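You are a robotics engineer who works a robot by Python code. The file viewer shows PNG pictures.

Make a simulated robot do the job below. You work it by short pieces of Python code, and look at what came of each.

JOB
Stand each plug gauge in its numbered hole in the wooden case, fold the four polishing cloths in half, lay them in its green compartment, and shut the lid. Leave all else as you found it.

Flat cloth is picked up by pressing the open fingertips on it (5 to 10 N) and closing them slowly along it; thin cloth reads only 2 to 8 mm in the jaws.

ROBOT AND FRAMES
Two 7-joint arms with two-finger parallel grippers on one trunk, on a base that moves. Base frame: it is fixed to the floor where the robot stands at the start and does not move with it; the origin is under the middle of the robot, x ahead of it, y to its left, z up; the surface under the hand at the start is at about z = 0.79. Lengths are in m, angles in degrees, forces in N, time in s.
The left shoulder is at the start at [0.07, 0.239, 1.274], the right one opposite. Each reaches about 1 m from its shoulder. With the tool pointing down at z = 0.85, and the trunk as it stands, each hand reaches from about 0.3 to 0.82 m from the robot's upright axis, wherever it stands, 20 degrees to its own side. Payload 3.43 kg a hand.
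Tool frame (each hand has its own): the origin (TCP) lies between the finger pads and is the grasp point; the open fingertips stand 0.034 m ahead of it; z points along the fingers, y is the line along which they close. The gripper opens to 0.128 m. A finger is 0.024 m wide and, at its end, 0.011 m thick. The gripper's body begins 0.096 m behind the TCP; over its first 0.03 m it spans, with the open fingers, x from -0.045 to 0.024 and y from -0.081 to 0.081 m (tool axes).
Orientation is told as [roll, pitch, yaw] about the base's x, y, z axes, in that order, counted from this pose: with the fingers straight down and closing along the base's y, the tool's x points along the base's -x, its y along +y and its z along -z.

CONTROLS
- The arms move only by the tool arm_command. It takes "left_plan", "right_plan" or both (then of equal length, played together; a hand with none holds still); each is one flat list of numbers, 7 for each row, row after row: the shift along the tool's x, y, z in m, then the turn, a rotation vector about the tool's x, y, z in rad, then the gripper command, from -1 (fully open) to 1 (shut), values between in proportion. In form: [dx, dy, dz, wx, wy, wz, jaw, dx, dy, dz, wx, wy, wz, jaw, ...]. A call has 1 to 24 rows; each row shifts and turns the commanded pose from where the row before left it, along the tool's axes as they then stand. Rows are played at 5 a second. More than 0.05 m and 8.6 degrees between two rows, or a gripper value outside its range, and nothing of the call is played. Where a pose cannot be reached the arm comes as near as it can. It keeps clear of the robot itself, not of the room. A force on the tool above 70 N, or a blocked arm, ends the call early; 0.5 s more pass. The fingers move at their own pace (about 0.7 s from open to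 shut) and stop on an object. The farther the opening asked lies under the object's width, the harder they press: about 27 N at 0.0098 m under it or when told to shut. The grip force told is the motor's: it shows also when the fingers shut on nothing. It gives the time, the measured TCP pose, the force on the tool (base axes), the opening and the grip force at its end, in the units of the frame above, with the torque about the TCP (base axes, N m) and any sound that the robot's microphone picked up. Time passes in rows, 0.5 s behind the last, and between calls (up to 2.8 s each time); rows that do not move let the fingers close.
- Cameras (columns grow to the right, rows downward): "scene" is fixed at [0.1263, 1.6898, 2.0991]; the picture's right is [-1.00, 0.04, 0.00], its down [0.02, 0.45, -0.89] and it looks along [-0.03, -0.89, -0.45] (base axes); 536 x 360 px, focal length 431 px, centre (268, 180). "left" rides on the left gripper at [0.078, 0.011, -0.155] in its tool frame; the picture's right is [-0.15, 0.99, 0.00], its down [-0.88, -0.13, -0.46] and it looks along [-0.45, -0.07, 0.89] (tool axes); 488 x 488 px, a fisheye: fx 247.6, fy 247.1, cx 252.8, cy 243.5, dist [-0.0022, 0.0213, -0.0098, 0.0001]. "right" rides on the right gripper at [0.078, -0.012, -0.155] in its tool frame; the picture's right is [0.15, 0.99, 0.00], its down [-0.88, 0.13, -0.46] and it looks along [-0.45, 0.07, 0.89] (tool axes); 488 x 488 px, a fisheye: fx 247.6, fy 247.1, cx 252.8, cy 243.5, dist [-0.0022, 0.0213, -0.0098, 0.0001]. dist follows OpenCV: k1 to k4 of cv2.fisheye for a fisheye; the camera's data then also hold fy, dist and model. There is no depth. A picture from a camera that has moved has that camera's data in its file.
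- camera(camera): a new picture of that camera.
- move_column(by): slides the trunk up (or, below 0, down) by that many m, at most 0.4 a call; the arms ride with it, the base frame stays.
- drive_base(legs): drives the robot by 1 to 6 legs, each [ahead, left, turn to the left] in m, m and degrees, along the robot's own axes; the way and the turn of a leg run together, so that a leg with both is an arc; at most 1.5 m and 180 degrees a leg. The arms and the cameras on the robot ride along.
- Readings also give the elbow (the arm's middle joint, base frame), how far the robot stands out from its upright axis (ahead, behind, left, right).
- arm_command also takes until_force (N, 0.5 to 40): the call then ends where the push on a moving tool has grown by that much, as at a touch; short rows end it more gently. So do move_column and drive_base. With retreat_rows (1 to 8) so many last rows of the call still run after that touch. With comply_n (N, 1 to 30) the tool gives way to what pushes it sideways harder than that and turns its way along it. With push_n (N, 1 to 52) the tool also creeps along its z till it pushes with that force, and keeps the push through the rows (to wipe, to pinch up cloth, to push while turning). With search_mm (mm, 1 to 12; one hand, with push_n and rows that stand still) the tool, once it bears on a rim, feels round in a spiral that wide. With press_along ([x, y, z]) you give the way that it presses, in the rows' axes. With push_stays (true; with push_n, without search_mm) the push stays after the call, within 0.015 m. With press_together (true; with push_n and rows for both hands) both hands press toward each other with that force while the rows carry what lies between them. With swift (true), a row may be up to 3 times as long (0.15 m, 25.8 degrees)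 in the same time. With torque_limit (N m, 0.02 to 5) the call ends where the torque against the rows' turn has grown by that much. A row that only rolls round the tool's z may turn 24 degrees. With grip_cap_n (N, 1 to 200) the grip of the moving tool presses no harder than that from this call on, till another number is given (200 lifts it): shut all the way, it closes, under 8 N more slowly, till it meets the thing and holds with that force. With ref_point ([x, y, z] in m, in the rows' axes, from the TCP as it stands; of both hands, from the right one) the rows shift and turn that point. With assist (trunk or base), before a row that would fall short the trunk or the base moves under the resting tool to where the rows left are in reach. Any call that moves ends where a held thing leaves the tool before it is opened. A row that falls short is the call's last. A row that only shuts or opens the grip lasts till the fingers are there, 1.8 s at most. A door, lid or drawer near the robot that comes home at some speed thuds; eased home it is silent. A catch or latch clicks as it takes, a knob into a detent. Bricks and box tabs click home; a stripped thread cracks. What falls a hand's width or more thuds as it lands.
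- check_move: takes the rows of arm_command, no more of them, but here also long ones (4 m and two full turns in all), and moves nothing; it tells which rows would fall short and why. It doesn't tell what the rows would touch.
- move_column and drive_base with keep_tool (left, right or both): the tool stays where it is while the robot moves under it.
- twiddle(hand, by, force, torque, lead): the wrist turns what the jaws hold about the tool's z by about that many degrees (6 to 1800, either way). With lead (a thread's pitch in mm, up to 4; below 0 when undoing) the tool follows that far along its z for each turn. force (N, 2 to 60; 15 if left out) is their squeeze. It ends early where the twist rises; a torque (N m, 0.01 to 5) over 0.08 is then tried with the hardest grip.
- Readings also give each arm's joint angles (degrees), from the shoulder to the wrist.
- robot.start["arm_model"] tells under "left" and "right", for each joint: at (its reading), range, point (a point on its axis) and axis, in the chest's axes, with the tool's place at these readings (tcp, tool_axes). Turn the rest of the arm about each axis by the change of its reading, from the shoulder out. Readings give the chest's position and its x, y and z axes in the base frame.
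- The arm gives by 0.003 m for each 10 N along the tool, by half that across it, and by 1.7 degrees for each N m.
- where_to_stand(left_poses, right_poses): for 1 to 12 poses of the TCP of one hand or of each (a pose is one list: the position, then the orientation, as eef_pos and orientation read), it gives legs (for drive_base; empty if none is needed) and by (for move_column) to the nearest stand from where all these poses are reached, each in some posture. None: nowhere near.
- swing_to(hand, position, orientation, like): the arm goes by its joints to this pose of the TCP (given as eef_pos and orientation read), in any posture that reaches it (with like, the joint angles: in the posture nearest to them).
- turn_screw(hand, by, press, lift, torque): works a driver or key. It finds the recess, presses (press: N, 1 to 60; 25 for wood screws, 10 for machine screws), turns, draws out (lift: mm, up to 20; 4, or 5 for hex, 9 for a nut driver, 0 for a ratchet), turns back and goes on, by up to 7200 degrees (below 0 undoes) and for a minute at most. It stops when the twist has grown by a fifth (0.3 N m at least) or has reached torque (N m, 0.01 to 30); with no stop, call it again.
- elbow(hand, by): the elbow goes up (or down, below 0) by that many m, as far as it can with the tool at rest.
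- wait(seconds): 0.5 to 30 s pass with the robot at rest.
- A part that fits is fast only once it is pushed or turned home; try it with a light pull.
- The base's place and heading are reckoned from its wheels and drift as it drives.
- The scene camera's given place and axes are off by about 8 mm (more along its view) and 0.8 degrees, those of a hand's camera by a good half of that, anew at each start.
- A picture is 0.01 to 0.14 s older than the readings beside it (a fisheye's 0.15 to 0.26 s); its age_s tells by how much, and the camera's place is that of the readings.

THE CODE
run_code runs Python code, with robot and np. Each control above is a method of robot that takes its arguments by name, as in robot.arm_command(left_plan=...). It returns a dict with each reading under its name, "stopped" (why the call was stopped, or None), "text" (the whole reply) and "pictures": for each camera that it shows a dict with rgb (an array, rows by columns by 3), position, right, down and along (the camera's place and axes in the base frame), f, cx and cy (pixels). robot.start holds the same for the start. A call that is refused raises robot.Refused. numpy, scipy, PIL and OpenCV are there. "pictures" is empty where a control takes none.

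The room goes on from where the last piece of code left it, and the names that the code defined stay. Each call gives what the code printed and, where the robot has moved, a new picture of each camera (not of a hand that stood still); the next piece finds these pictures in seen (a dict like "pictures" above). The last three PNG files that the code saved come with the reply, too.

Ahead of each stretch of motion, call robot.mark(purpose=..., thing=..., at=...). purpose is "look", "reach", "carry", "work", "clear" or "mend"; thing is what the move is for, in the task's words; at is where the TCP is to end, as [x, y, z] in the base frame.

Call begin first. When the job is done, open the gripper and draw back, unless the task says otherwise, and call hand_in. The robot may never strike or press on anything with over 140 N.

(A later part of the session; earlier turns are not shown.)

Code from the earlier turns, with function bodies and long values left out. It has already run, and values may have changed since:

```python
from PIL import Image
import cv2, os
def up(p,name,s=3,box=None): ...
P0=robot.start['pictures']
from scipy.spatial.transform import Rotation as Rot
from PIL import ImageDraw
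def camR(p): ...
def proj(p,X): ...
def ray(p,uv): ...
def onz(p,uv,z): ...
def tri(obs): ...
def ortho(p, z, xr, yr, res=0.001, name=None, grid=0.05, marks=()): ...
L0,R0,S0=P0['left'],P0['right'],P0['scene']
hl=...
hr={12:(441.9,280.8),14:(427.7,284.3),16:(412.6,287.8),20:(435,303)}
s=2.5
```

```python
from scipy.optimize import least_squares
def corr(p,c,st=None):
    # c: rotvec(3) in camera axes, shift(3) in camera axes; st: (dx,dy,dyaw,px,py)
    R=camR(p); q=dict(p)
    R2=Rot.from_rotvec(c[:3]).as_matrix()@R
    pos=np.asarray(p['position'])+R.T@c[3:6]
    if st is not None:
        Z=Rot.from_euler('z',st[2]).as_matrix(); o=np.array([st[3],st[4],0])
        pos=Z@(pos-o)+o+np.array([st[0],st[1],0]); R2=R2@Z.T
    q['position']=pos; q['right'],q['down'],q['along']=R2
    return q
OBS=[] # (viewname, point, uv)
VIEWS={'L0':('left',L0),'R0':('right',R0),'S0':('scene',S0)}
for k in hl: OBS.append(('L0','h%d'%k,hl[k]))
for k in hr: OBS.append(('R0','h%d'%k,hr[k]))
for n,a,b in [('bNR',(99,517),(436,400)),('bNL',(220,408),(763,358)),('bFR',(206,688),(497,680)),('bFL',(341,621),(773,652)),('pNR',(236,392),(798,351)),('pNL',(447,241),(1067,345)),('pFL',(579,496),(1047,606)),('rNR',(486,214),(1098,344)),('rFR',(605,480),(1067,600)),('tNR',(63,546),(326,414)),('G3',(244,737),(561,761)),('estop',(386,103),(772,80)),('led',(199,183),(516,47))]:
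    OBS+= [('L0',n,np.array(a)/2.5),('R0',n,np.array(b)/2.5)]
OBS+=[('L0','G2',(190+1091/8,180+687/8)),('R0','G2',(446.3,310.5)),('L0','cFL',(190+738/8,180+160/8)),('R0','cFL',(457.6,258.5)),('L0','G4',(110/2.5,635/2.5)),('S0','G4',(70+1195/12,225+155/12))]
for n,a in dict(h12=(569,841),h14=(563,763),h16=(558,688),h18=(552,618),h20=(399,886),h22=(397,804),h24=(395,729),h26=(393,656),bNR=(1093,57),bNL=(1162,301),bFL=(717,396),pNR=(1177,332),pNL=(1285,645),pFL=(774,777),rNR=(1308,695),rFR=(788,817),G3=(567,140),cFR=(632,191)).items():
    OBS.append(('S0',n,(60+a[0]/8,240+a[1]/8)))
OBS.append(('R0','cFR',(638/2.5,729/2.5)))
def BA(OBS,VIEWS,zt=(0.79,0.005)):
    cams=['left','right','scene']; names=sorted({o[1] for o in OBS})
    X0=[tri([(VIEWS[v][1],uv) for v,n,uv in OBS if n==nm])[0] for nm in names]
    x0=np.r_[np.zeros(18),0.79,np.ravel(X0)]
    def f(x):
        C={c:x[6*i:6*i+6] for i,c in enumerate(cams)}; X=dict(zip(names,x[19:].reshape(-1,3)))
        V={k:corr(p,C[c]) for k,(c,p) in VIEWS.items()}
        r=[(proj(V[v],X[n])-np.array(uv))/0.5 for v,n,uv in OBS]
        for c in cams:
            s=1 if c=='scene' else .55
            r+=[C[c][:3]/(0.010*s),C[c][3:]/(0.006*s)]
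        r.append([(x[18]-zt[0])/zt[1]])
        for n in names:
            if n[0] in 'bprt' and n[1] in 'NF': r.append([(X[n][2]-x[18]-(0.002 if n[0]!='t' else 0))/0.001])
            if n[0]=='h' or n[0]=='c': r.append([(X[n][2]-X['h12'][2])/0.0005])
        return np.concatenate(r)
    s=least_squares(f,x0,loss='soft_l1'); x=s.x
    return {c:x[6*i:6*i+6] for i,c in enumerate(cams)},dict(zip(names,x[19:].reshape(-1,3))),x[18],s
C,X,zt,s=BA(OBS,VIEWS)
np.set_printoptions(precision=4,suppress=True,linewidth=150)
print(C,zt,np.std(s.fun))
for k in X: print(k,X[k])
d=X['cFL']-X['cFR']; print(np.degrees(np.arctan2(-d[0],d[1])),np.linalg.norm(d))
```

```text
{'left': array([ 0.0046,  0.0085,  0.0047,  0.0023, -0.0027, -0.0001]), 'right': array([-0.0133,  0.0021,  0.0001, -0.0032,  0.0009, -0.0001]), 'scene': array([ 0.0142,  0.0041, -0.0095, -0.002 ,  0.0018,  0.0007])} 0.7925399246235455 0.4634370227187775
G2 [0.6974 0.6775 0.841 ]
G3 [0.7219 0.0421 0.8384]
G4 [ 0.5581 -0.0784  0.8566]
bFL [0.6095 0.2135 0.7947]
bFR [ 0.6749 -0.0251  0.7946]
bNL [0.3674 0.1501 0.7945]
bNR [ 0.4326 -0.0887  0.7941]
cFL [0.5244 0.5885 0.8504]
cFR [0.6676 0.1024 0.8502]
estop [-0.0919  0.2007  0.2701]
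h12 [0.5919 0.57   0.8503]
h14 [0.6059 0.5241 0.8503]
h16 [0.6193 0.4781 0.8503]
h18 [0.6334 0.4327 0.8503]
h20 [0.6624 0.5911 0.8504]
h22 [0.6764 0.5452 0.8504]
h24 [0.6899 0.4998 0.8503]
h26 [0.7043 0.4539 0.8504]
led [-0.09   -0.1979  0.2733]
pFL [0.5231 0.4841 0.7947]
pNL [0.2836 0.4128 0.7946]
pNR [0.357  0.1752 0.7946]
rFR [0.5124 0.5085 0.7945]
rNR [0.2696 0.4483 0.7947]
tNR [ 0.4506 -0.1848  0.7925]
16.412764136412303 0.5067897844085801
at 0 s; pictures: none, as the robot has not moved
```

```python
TH=np.radians(16.45)
U=np.array([np.cos(TH),np.sin(TH),0]); Vv=np.array([-np.sin(TH),np.cos(TH),0]); Zz=np.array([0,0,1.])
TM=np.array([U,Vv,Zz])
def T(x): return TM@np.asarray(x,float)
def B(t): return TM.T@np.asarray(t,float)
def toT(p):
    q=dict(p)
    for k in ['position','right','down','along']: q[k]=T(p[k])
    return q
def cam(name,p): return toT(corr(p,C[name]))
for k in X: print(k,T(X[k]))
Sc,Lc,Rc=cam('scene',S0),cam('left',L0),cam('right',R0)
def sp(a): return (60+a[0]/8,240+a[1]/8)
def onplane(p,uv,axis,val):
    d=ray(p,uv); return p['position']+d*(val-p['position'][axis])/d[axis]
for n,a in dict(G5top=(437,140),G6top=(287,82),G7top=(277,190),G8=(255,152)).items(): print(n,[onz(Sc,sp(a),z) for z in (0.835,0.845,0.855)])
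for n,a in dict(G5bot=(445,205),G6bot=(295,135)).items(): print(n,onz(Sc,sp(a),0.7925))
print('case BR top',onz(Sc,sp((303,255)),0.850), 'inner BL',onz(Sc,sp((315,625)),0.85),'inner FL',onz(Sc,sp((658,545)),0.85))
for n,a in dict(lidTopFrontR=(185,8),lidTopBackR=(143,20)).items(): print(n,onplane(Sc,sp(a),1,-0.091))
for n,a in dict(lidTopFrontL=(142,705),lidTopBackL=(80,765)).items(): print(n,onplane(Sc,sp(a),1,0.416))
for n,a in dict(lidTopFrontL=(380+88.5,240+124),lidHinge=(380+60.5,240+73.5)).items(): print(n,onplane(Rc,a,1,0.416))
print('floor',[onplane(Sc,sp(a),1,-0.083) for a in [(330,330),(615,273)]])
print('G1',onz(Rc,(380+90.5,240+39),0.855),onz(Rc,(380+81.5,240+30.5),0.7925))
print('base front',onz(Rc,(610/2.5,273/2.5),0.25),onz(Rc,(545/2.5,263/2.5),0.25),onz(Rc,(680/2.5,279/2.5),0.25))
ortho(Lc,0.7925,(0.3,1.0),(-0.4,1.1),0.001,'a.png')
ortho(Sc,0.7925,(0.3,1.1),(-0.5,0.5),0.001,'b.png')
```

```text
G2 [0.8606 0.4523 0.841 ]
G3 [ 0.7042 -0.1641  0.8384]
G4 [ 0.513  -0.2333  0.8566]
bFL [0.6451 0.0322 0.7947]
bFR [ 0.6402 -0.2152  0.7946]
bNL [0.3948 0.0399 0.7945]
bNR [ 0.3897 -0.2075  0.7941]
cFL [0.6696 0.4159 0.8504]
cFR [ 0.6693 -0.0909  0.8502]
estop [-0.0313  0.2185  0.2701]
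h12 [0.7291 0.379  0.8503]
h14 [0.7296 0.3311 0.8503]
h16 [0.7293 0.2832 0.8503]
h18 [0.73   0.2356 0.8503]
h20 [0.8027 0.3793 0.8504]
h22 [0.8031 0.3313 0.8504]
h24 [0.8032 0.284  0.8503]
h26 [0.804  0.2359 0.8504]
led [-0.1424 -0.1643  0.2733]
pFL [0.6387 0.3161 0.7947]
pNL [0.3889 0.3156 0.7946]
pNR [0.392  0.0669 0.7946]
rFR [0.6354 0.3426 0.7945]
rNR [0.3856 0.3536 0.7947]
tNR [ 0.3798 -0.3049  0.7925]
G5top [array([ 0.7773, -0.1964,  0.835 ]), array([ 0.7759, -0.1823,  0.845 ]), array([ 0.7745, -0.1682,  0.855 ])]
G6top [array([ 0.8621, -0.2858,  0.835 ]), array([ 0.86 , -0.271,  0.845]), array([ 0.8579, -0.2562,  0.855 ])]
G7top [array([ 0.866 , -0.1786,  0.835 ]), array([ 0.8639, -0.1646,  0.845 ]), array([ 0.8618, -0.1506,  0.855 ])]
G8 [array([ 0.8789, -0.2202,  0.835 ]), array([ 0.8767, -0.2059,  0.845 ]), array([ 0.8745, -0.1917,  0.855 ])]
G5bot [ 0.78   -0.1897  0.7925]
G6bot [ 0.8654 -0.2905  0.7925]
case BR top [ 0.8481 -0.0922  0.85  ] inner BL [0.8394 0.202  0.85  ] inner FL [0.6776 0.2021 0.85  ]
lidTopFrontR [ 0.8752 -0.091   1.0251]
lidTopBackR [ 0.8965 -0.091   1.0224]
lidTopFrontL [0.8731 0.416  1.0224]
lidTopBackL [0.9015 0.416  0.9985]
lidTopFrontL [0.8781 0.416  1.0257]
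lidHinge [0.8498 0.416  0.8534]
floor [array([ 0.8424, -0.083 ,  0.8022]), array([ 0.6878, -0.083 ,  0.7999])]
G1 [0.7459 0.495  0.855 ] [0.761  0.5178 0.7925]
base front [ 0.2688 -0.0761  0.25  ] [ 0.2352 -0.174   0.25  ] [0.2928 0.0306 0.25  ]
at 0 s; pictures: a.png, b.png
```

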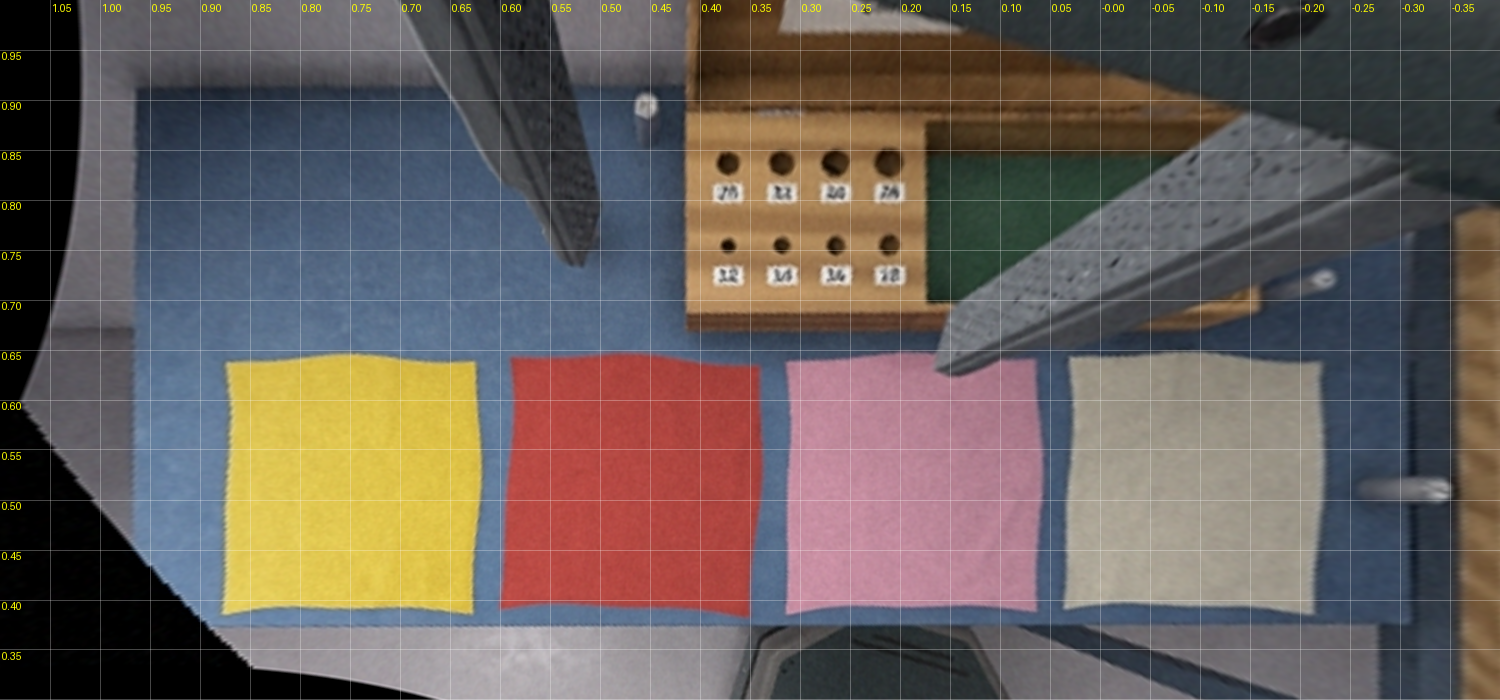

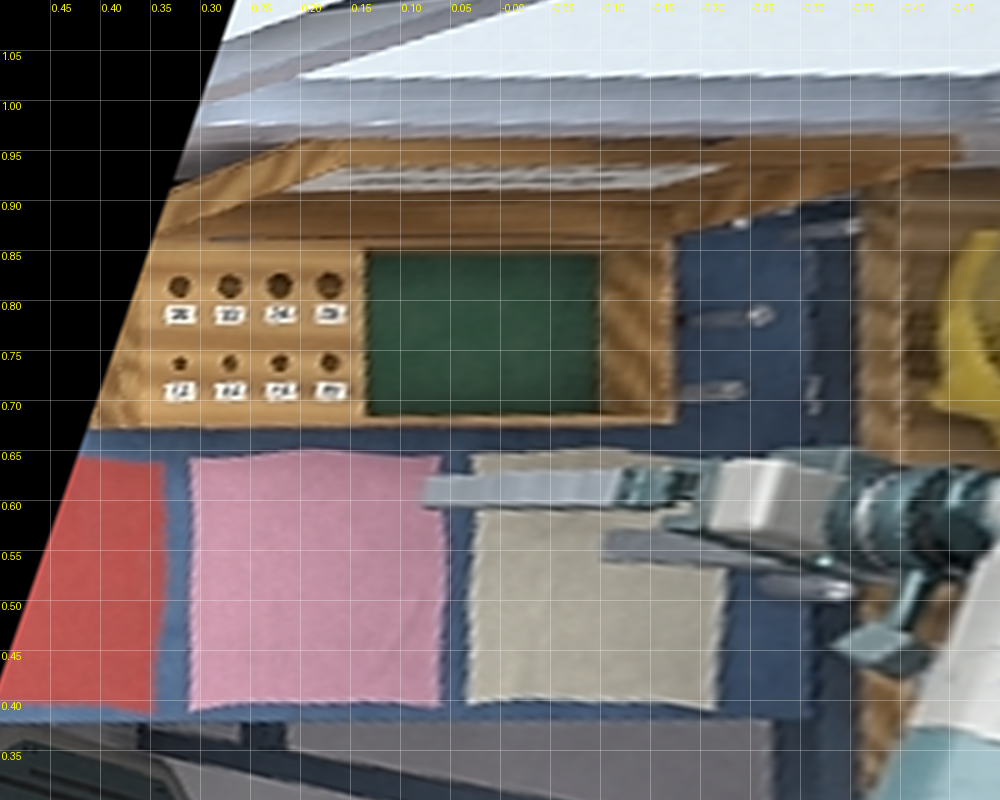

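```python
LAST=dict(robot.start)
def leg_to(u,v,head=16.45):
    x,y,h=LAST['robot x, y, heading']; h=np.radians(h)
    d=B([u,v,0])[:2]-np.array([x,y]); d=np.array([[np.cos(h),np.sin(h)],[-np.sin(h),np.cos(h)]])@d
    t=np.radians(head)-h
    if abs(t)>1e-4:
        M=np.array([[np.sin(t),-(1-np.cos(t))],[1-np.cos(t),np.sin(t)]])/t; d=np.linalg.solve(M,d)
    return [float(d[0]),float(d[1]),float(np.degrees(t))]
lg=leg_to(0.09,0.20); print(lg)
robot.mark(purpose='reach',thing='plug gauges',at=list(B([0.527,0.267,1.10])))
r=robot.drive_base(legs=[lg]); LAST.update(r); print(r['text']); print(r['pictures'].keys())
```

```text
[0.060720536228116906, 0.20987906131658685, 16.35]
clock: 2.5
left_eef_pos: [0.314, 0.8602, 1.1597]
left_orientation: [0.0, 0.0, 16.4]
left_wrist_force: [-0.3, 0.4, 0.0]
left_torque: [-0.09, -0.05, 0.01]
left_grip_width: 0.1281
left_finger_force: 0.1
left_joint angles: [-8.7, 113.0, 7.7, 109.4, 110.9, -81.0, 21.1]
left_elbow: [-0.025, 0.854, 1.439]
right_eef_pos: [0.432, 0.3983, 1.1018]
right_orientation: [-0.2, 0.2, 16.5]
right_wrist_force: [0.3, 0.0, -0.2]
right_torque: [0.01, 0.05, 0.0]
right_grip_width: 0.1281
right_finger_force: 0.1
right_joint angles: [91.2, 7.5, -80.6, 113.8, -85.0, 98.4, -73.3]
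right_elbow: [0.584, 0.1, 1.288]
trunk travel left (down, up): [-0.754, 0.186]
robot x, y, heading: [0.0276, 0.212, 16.7]
stands out: [0.57, 0.3, 0.72, 0.33]
chest position: [0.0347, 0.2143, 1.2739]
chest axes: [[0.9589, 0.2836, -0.0033], [-0.2836, 0.9589, -0.0014], [0.0027, 0.0022, 1.0]]
dict_keys([])
at 3 s; pictures: scene, right, left
```

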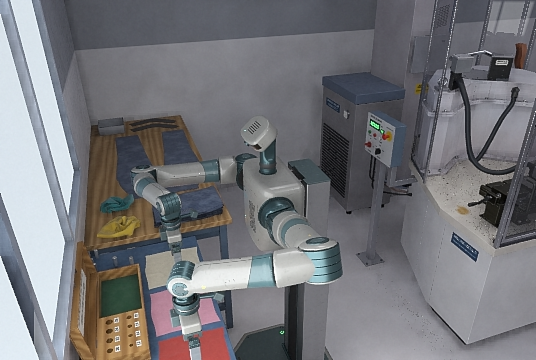

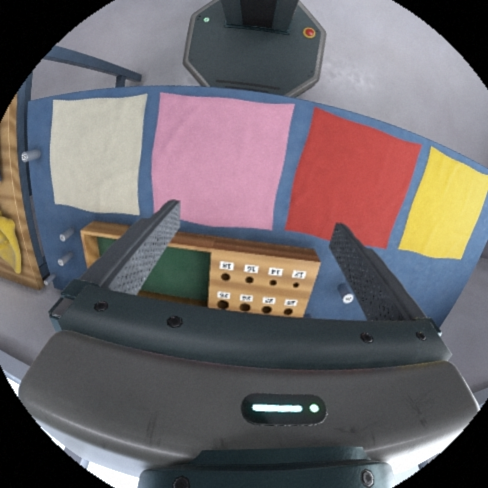

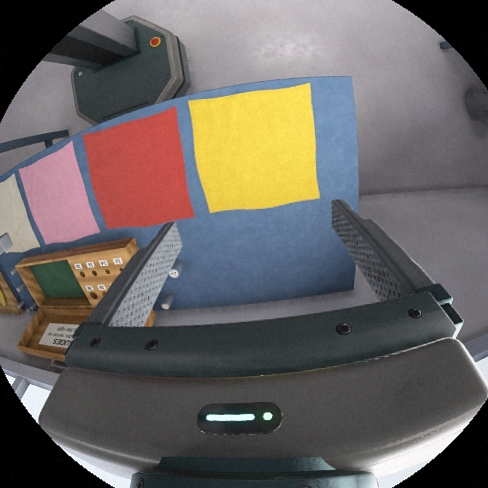

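```python
L1,R1,S1=seen['left'],seen['right'],seen['scene']
Image.fromarray(L1['rgb']).crop((0,220,200,380)).resize((1400,1120),Image.LANCZOS).rotate(180).save('a.png')
ortho(cam('right',R1),0.850,(0.35,0.9),(-0.35,0.65),0.0007,'b.png')
ortho(cam('left',L1),0.850,(0.35,0.95),(-0.35,0.65),0.0007,'c.png')
```

```text
at 3 s; pictures: a.png, b.png, c.png
```

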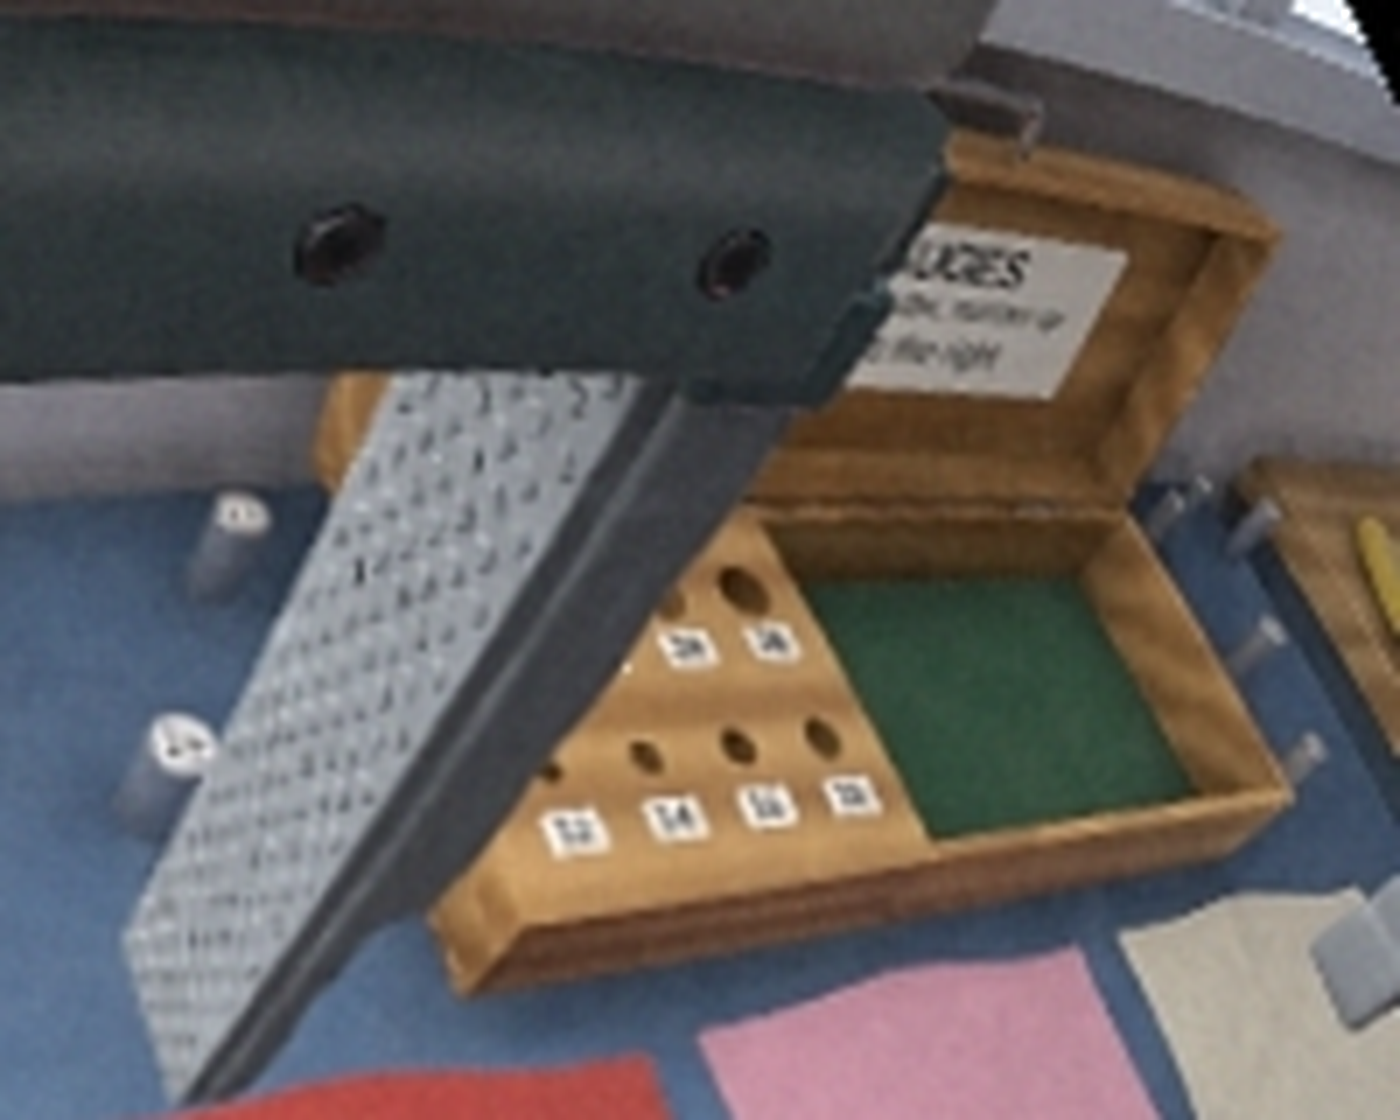

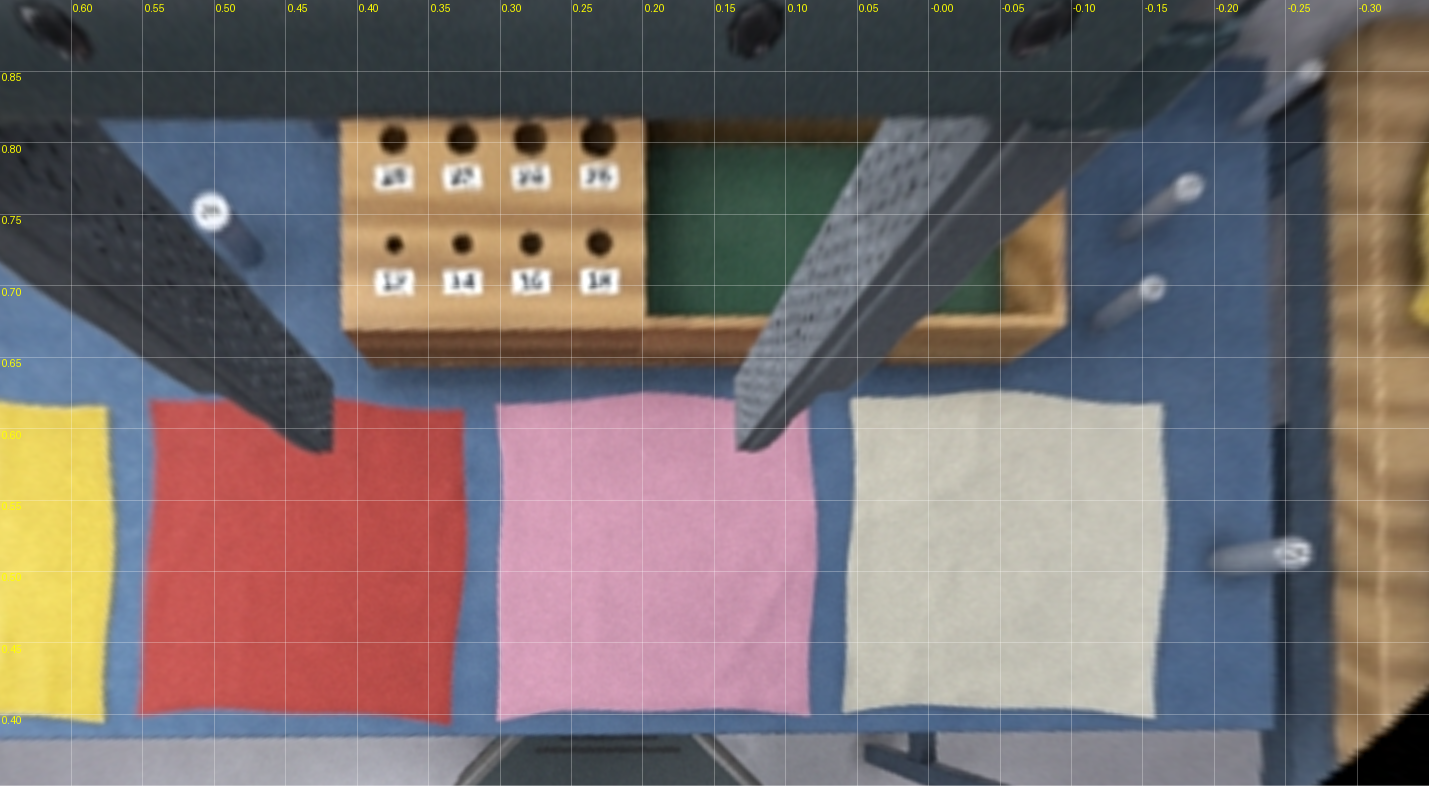

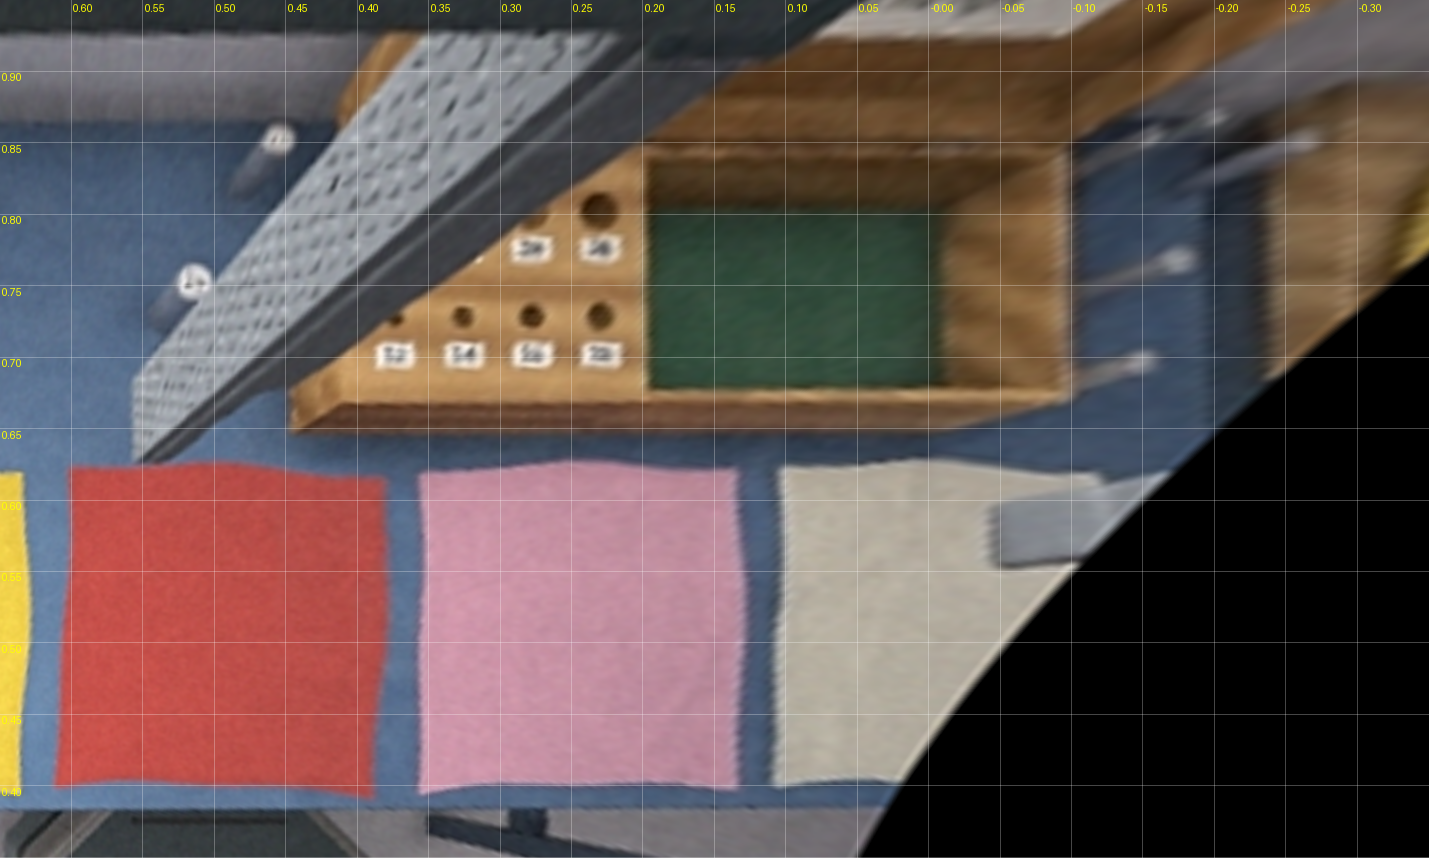

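```python
from scipy.ndimage import map_coordinates, gaussian_filter
def gray(p): return p['rgb'].astype(float).mean(2)
def sample(p,Xs,g=None):
    uv=proj(p,Xs); g=gray(p) if g is None else g
    return map_coordinates(g,[uv[...,1],uv[...,0]],order=3,mode='nearest')
def fit_circle(p,c,z,r,sign=1,ang=None,w=0.003,it=3,g=None):
    # sign=1: dark inside. returns centre(u,v), radius, rms
    c=np.array(c[:2],float); a=np.radians(np.arange(0,360,7.5) if ang is None else np.array(ang))
    D=np.stack([np.cos(a),np.sin(a)],-1)
    for k in range(it):
        rr=np.linspace(max(r-w,0.001),r+w,61)
        P=c+rr[None,:,None]*D[:,None,:]; I=sample(p,np.concatenate([P,np.full(P.shape[:2]+(1,),z)],-1),g)
        G=sign*np.gradient(gaussian_filter(I,(0,2)),axis=1); i=G[:,2:-2].argmax(1)+2
        E=c+rr[i][:,None]*D
        s=least_squares(lambda x:(np.linalg.norm(E-x[:2],axis=1)-x[2])*1000,np.r_[c,r],loss='cauchy',f_scale=0.3)
        c=s.x[:2]; r=s.x[2]; w=max(w*0.7,0.0015)
    return c,r,float(np.median(np.abs(s.fun)))
HN=[12,14,16,18,20,22,24,26]
H={k:T(X['h%d'%k]) for k in HN}
for nm,c,p,ks in [('L0','left',L0,HN),('R1','right',R1,HN),('L1','left',L1,[14,16,18,26]),('R0','right',R0,[12,14,16,20])]:
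    q=cam(c,p)
    for k in ks:
        cc,r_,e=fit_circle(q,H[k]+np.array([0,-0.003 if nm[1]=='1' else 0,0]),0.85,k/2000+0.0008,w=0.005,it=4); print(nm,k,cc,round(r_*2000,1),round(e,2))
q1,q2=cam('right',R1),cam('left',L1)
def o2(q,px,py,x1,y1,res=0.0007,z=0.85): return proj(q,np.array([x1-py*res,y1-px*res,z]))
for n,a,b in [('G1',(211,211),(195,281)),('G3',(1152,288),(1143,360)),('G5',(1188,187),(1178,260)),('G6',(1311,70),(1306,141))]:
    print(n,tri([(q1,o2(q1,*a,0.9,0.65)),(q2,o2(q2,*b,0.95,0.65))]))
print('G4',tri([(q1,o2(q1,1293,552,0.9,0.65)),(cam('left',L0),(44,254))]))
print('G2',tri([(q2,o2(q2,278,139,0.95,0.65)),(cam('left',L0),(190+1091/8,180+687/8))]))

# ---------- motion helpers (table frame) ----------
R0T=np.diag([-1.,1,-1])
def Rt(tilt=0,yaw=0,roll=0): return (Rot.from_euler('z',yaw,degrees=True)*Rot.from_euler('y',-tilt,degrees=True)*Rot.from_euler('x',roll,degrees=True)).as_matrix()@R0T
def pose(h):
    return T(LAST[h+'_eef_pos']), TM@Rot.from_euler('xyz',LAST[h+'_orientation'],degrees=True).as_matrix()@R0T
def tip(h):
    p,R=pose(h); return p+0.034*R[:,2]
def J(w): return float(np.clip(1-2*w/0.128,-1,1))
JAW={'left':-1.0,'right':-1.0}
def W(t,R,w=None,rad=0.03): return dict(p=np.array(t,float)-0.034*R[:,2],R=R,j=None if w is None else (1.0 if w<=0 else J(w)),rad=rad)
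def dense(h,wps):
    p,R=pose(h); Q=[dict(p=p,R=R,j=JAW[h],rad=0)]
    for w in wps:
        w=dict(w); w['j']=Q[-1]['j'] if w['j'] is None else w['j']; Q.append(w)
    vec=[np.r_[q['p'],Rot.from_matrix(q['R']@R.T).as_rotvec(),q['j']] for q in Q]
    def ln(d): return max(np.linalg.norm(d[:3]),np.linalg.norm(d[3:6])*0.32,1e-6)
    pts=[vec[0]]
    for i in range(1,len(vec)-1):
        a,b,c=vec[i-1:i+2]; fa=min(0.5,Q[i]['rad']/ln(b-a)); fc=min(0.5,Q[i]['rad']/ln(c-b))
        A=b+(a-b)*fa; Cc=b+(c-b)*fc
        for t in np.linspace(0,1,12): pts.append((1-t)**2*A+2*t*(1-t)*b+t*t*Cc)
    pts.append(vec[-1]); pts=np.array(pts)
    s=np.r_[0,np.cumsum([ln(d) for d in np.diff(pts,axis=0)])]
    return pts,s,p,R
def prof(n,ease=True):
    v=np.ones(n)
    if ease and n>=4: v[0]=v[-1]=0.4; 
    if ease and n>=6: v[1]=v[-2]=0.8
    return np.cumsum(v)/v.sum()
def rows(h,wps,n,ease=True):
    pts,s,p,R=dense(h,wps); out=[]; pp,Rp=p,R
    for f in prof(n,ease):
        x=np.array([np.interp(f*s[-1],s,pts[:,k]) for k in range(7)])
        Rn=Rot.from_rotvec(x[3:6]).as_matrix()@R
        out.append(np.r_[Rp.T@(x[:3]-pp),Rot.from_matrix(Rp.T@Rn).as_rotvec(),np.clip(x[6],-1,1)]); pp,Rp=x[:3],Rn
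    return np.array(out)
def nrows(h,wps,step,ease=True):
    L=dense(h,wps)[1][-1]
    for n in range(1,200):
        if np.diff(np.r_[0,prof(n,ease)]).max()*L<=step: return n
def show(r):
    for h in ('left','right'):
        p,R=pose(h); e=Rot.from_matrix(R@R0T).as_euler('xyz',degrees=True)
        print(h,'tip',tip(h),'rpy',e.round(1),'F',T(LAST[h+'_wrist_force']).round(1),'w',LAST[h+'_grip_width'],'gf',LAST[h+'_finger_force'])
    extra=[l for l in r['text'].split('\n') if not any(l.startswith(k) for k in ('left_','right_','clock','trunk','robot x','stands','chest'))]
    print('t',LAST['clock'],'stopped:',r['stopped'],extra)
def cmd(left=None,right=None,quiet=False,**kw):
    a={}
    for h,x in (('left',left),('right',right)):
        if x is not None: a[h+'_plan']=[float(v) for v in np.ravel(x)]
    r=robot.arm_command(**a,**kw); LAST.update(r)
    for h,x in (('left',left),('right',right)):
        if x is not None: JAW[h]=float(np.ravel(x)[-1])
    if not quiet or r['stopped']: show(r)
    return r
def plan(left=None,right=None,step=0.042,ease=True,hold=0):
    hs={h:w for h,w in (('left',left),('right',right)) if w}
    n=max(nrows(h,w,step,ease) for h,w in hs.items())
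    out={h:rows(h,w,n,ease) for h,w in hs.items()}
    if hold: out={h:np.vstack([x]+[np.r_[np.zeros(6),x[-1,6]]]*hold) for h,x in out.items()}
    return out
def go(left=None,right=None,step=0.042,ease=True,hold=0,quiet=False,**kw):
    pl=plan(left,right,step,ease,hold); n=len(next(iter(pl.values())))
    for i in range(0,n,24):
        r=cmd(**{h:x[i:i+24] for h,x in pl.items()},quiet=quiet,**kw)
        if r['stopped']: break
    return r
def chk(left=None,right=None,step=0.042):
    pl=plan(left,right,step); r=robot.check_move(**{h+'_plan':[float(v) for v in x[:24].ravel()] for h,x in pl.items()}); print(len(next(iter(pl.values()))),'rows:',r['text'])
def mark(purpose,thing,w): robot.mark(purpose=purpose,thing=thing,at=[float(v) for v in B(w['p'])])
def snap(h):
    r=robot.camera(camera=h); return r['pictures'][h]
wl=[W((0.735,0.507,0.905),Rt(25),0.06)]; wr=[W((0.50,-0.245,0.91),Rt(25),0.06)]
chk(wl,wr)
```

```text
L0 12 [0.7278 0.3785] 12.6 0.41
L0 14 [0.7285 0.3308] 14.1 0.17
L0 16 [0.7283 0.2824] 16.1 0.12
L0 18 [0.7289 0.2343] 17.8 0.22
L0 20 [0.8017 0.3785] 20.0 0.2
L0 22 [0.8017 0.3305] 21.6 0.21
L0 24 [0.8019 0.2831] 23.6 0.25
L0 26 [0.8023 0.2351] 25.8 0.28
R1 12 [0.729  0.3738] 11.2 0.12
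R1 14 [0.7293 0.3266] 13.3 0.29
R1 16 [0.7298 0.2785] 15.6 0.19
R1 18 [0.73   0.2306] 17.4 0.24
R1 20 [0.802  0.3747] 19.1 0.17
R1 22 [0.8023 0.3267] 20.6 0.12
R1 24 [0.8029 0.279 ] 22.7 0.33
R1 26 [0.8026 0.2316] 24.8 0.21
L1 14 [0.7283 0.326 ] 14.6 0.22
L1 16 [0.7284 0.2782] 16.2 0.28
L1 18 [0.7288 0.23  ] 18.0 0.23
L1 26 [0.802  0.2305] 26.0 0.22
R0 12 [0.728  0.3773] 12.0 0.29
R0 14 [0.7288 0.3296] 13.0 0.16
R0 16 [0.7278 0.2812] 14.8 0.15
R0 20 [0.8007 0.3772] 18.3 0.29
G1 (array([0.7595, 0.5085, 0.8401]), [0.0, 0.0])
G3 (array([ 0.7014, -0.1618,  0.8442]), [0.0004, 0.0004])
G5 (array([ 0.7726, -0.187 ,  0.8442]), [0.0007, 0.0007])
G6 (array([ 0.8545, -0.2722,  0.8463]), [0.0, 0.0])
G4 (array([ 0.5147, -0.2791,  0.827 ]), [0.0033, 0.0033])
G2 (array([0.858 , 0.4518, 0.8445]), [0.0006, 0.0006])
15 rows: right hand would fall short: row 8, 9, 10, 11, 12, 13, 14, 15 (row 8: joint 4 at its end (1 is at the shoulder); short by 0.04 m and 2.0 degrees; another posture of the arm reaches the last pose; with assist the robot looks for a place from which the rows are in reach)
at 3 s; pictures: scene
```

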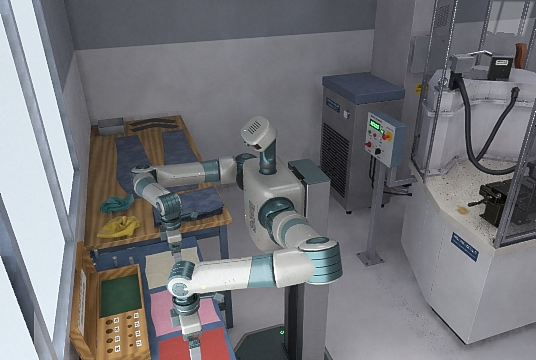

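```python
wl=[W((0.738,0.5085,0.895),Rt(25),0.06)]
wr=[W((0.60,-0.03,1.0),Rt(12),0.09,rad=0.15),W((0.495,-0.26,0.90),Rt(25),0.06)]
pl=plan(wl,wr); r=robot.check_move(**{h+'_plan':[float(v) for v in x.ravel()] for h,x in pl.items()}); print(len(pl['left']),r['text'])
if 'short' not in r['text'] or 'no row' in r['text'].lower():
    mark('reach','plug gauge',wl[-1]); go(wl,wr)
```

```text
16 every row is in reach
left tip [0.7374 0.5083 0.8966] rpy [ -0.  -25.   -0.1] F [-0.7  0.8  1.3] w 0.0591 gf 0.1
right tip [ 0.4943 -0.26    0.9001] rpy [ -0.  -25.2   0.2] F [ 1.1 -0.4 -0.8] w 0.0591 gf 0.1
t 7.4 stopped: None ["left joints allow a turn about the tool's z of: [270.0, -80.0]", "right joints allow a turn about the tool's z of: [290.0, -50.0]"]
at 7 s; pictures: scene, right, left
```

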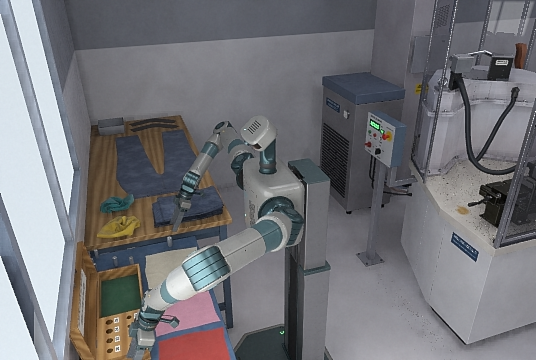

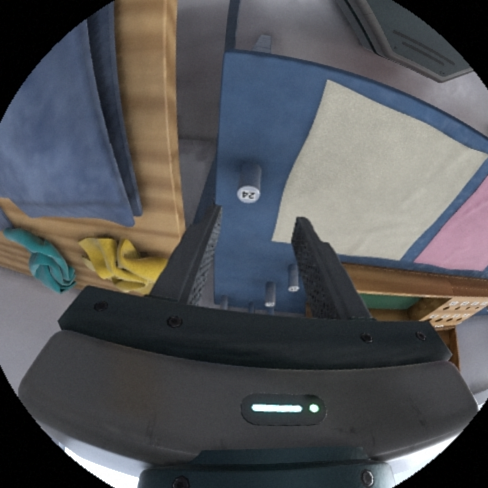

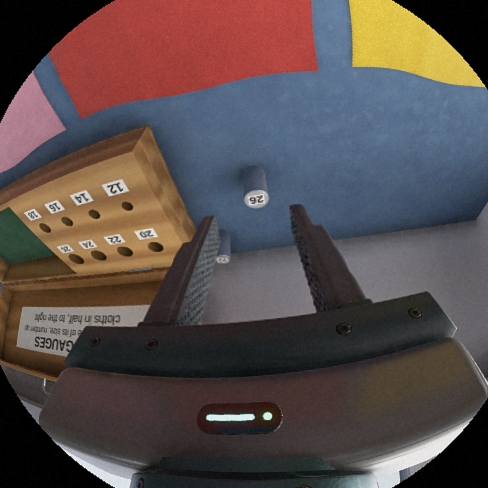

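```python
L2,R2,S2=seen['left'],seen['right'],seen['scene']
Image.fromarray(L2['rgb']).crop((0,120,320,400)).resize((1440,1260),Image.LANCZOS).rotate(180).save('a.png')
Image.fromarray(R2['rgb']).crop((190,150,330,330)).resize((980,1260),Image.LANCZOS).rotate(180).save('b.png')
ortho(cam('left',L2),0.850,(0.65,0.9),(0.18,0.58),0.0003,'c.png',grid=0.02)
```

```text
at 7 s; pictures: a.png, b.png, c.png
```

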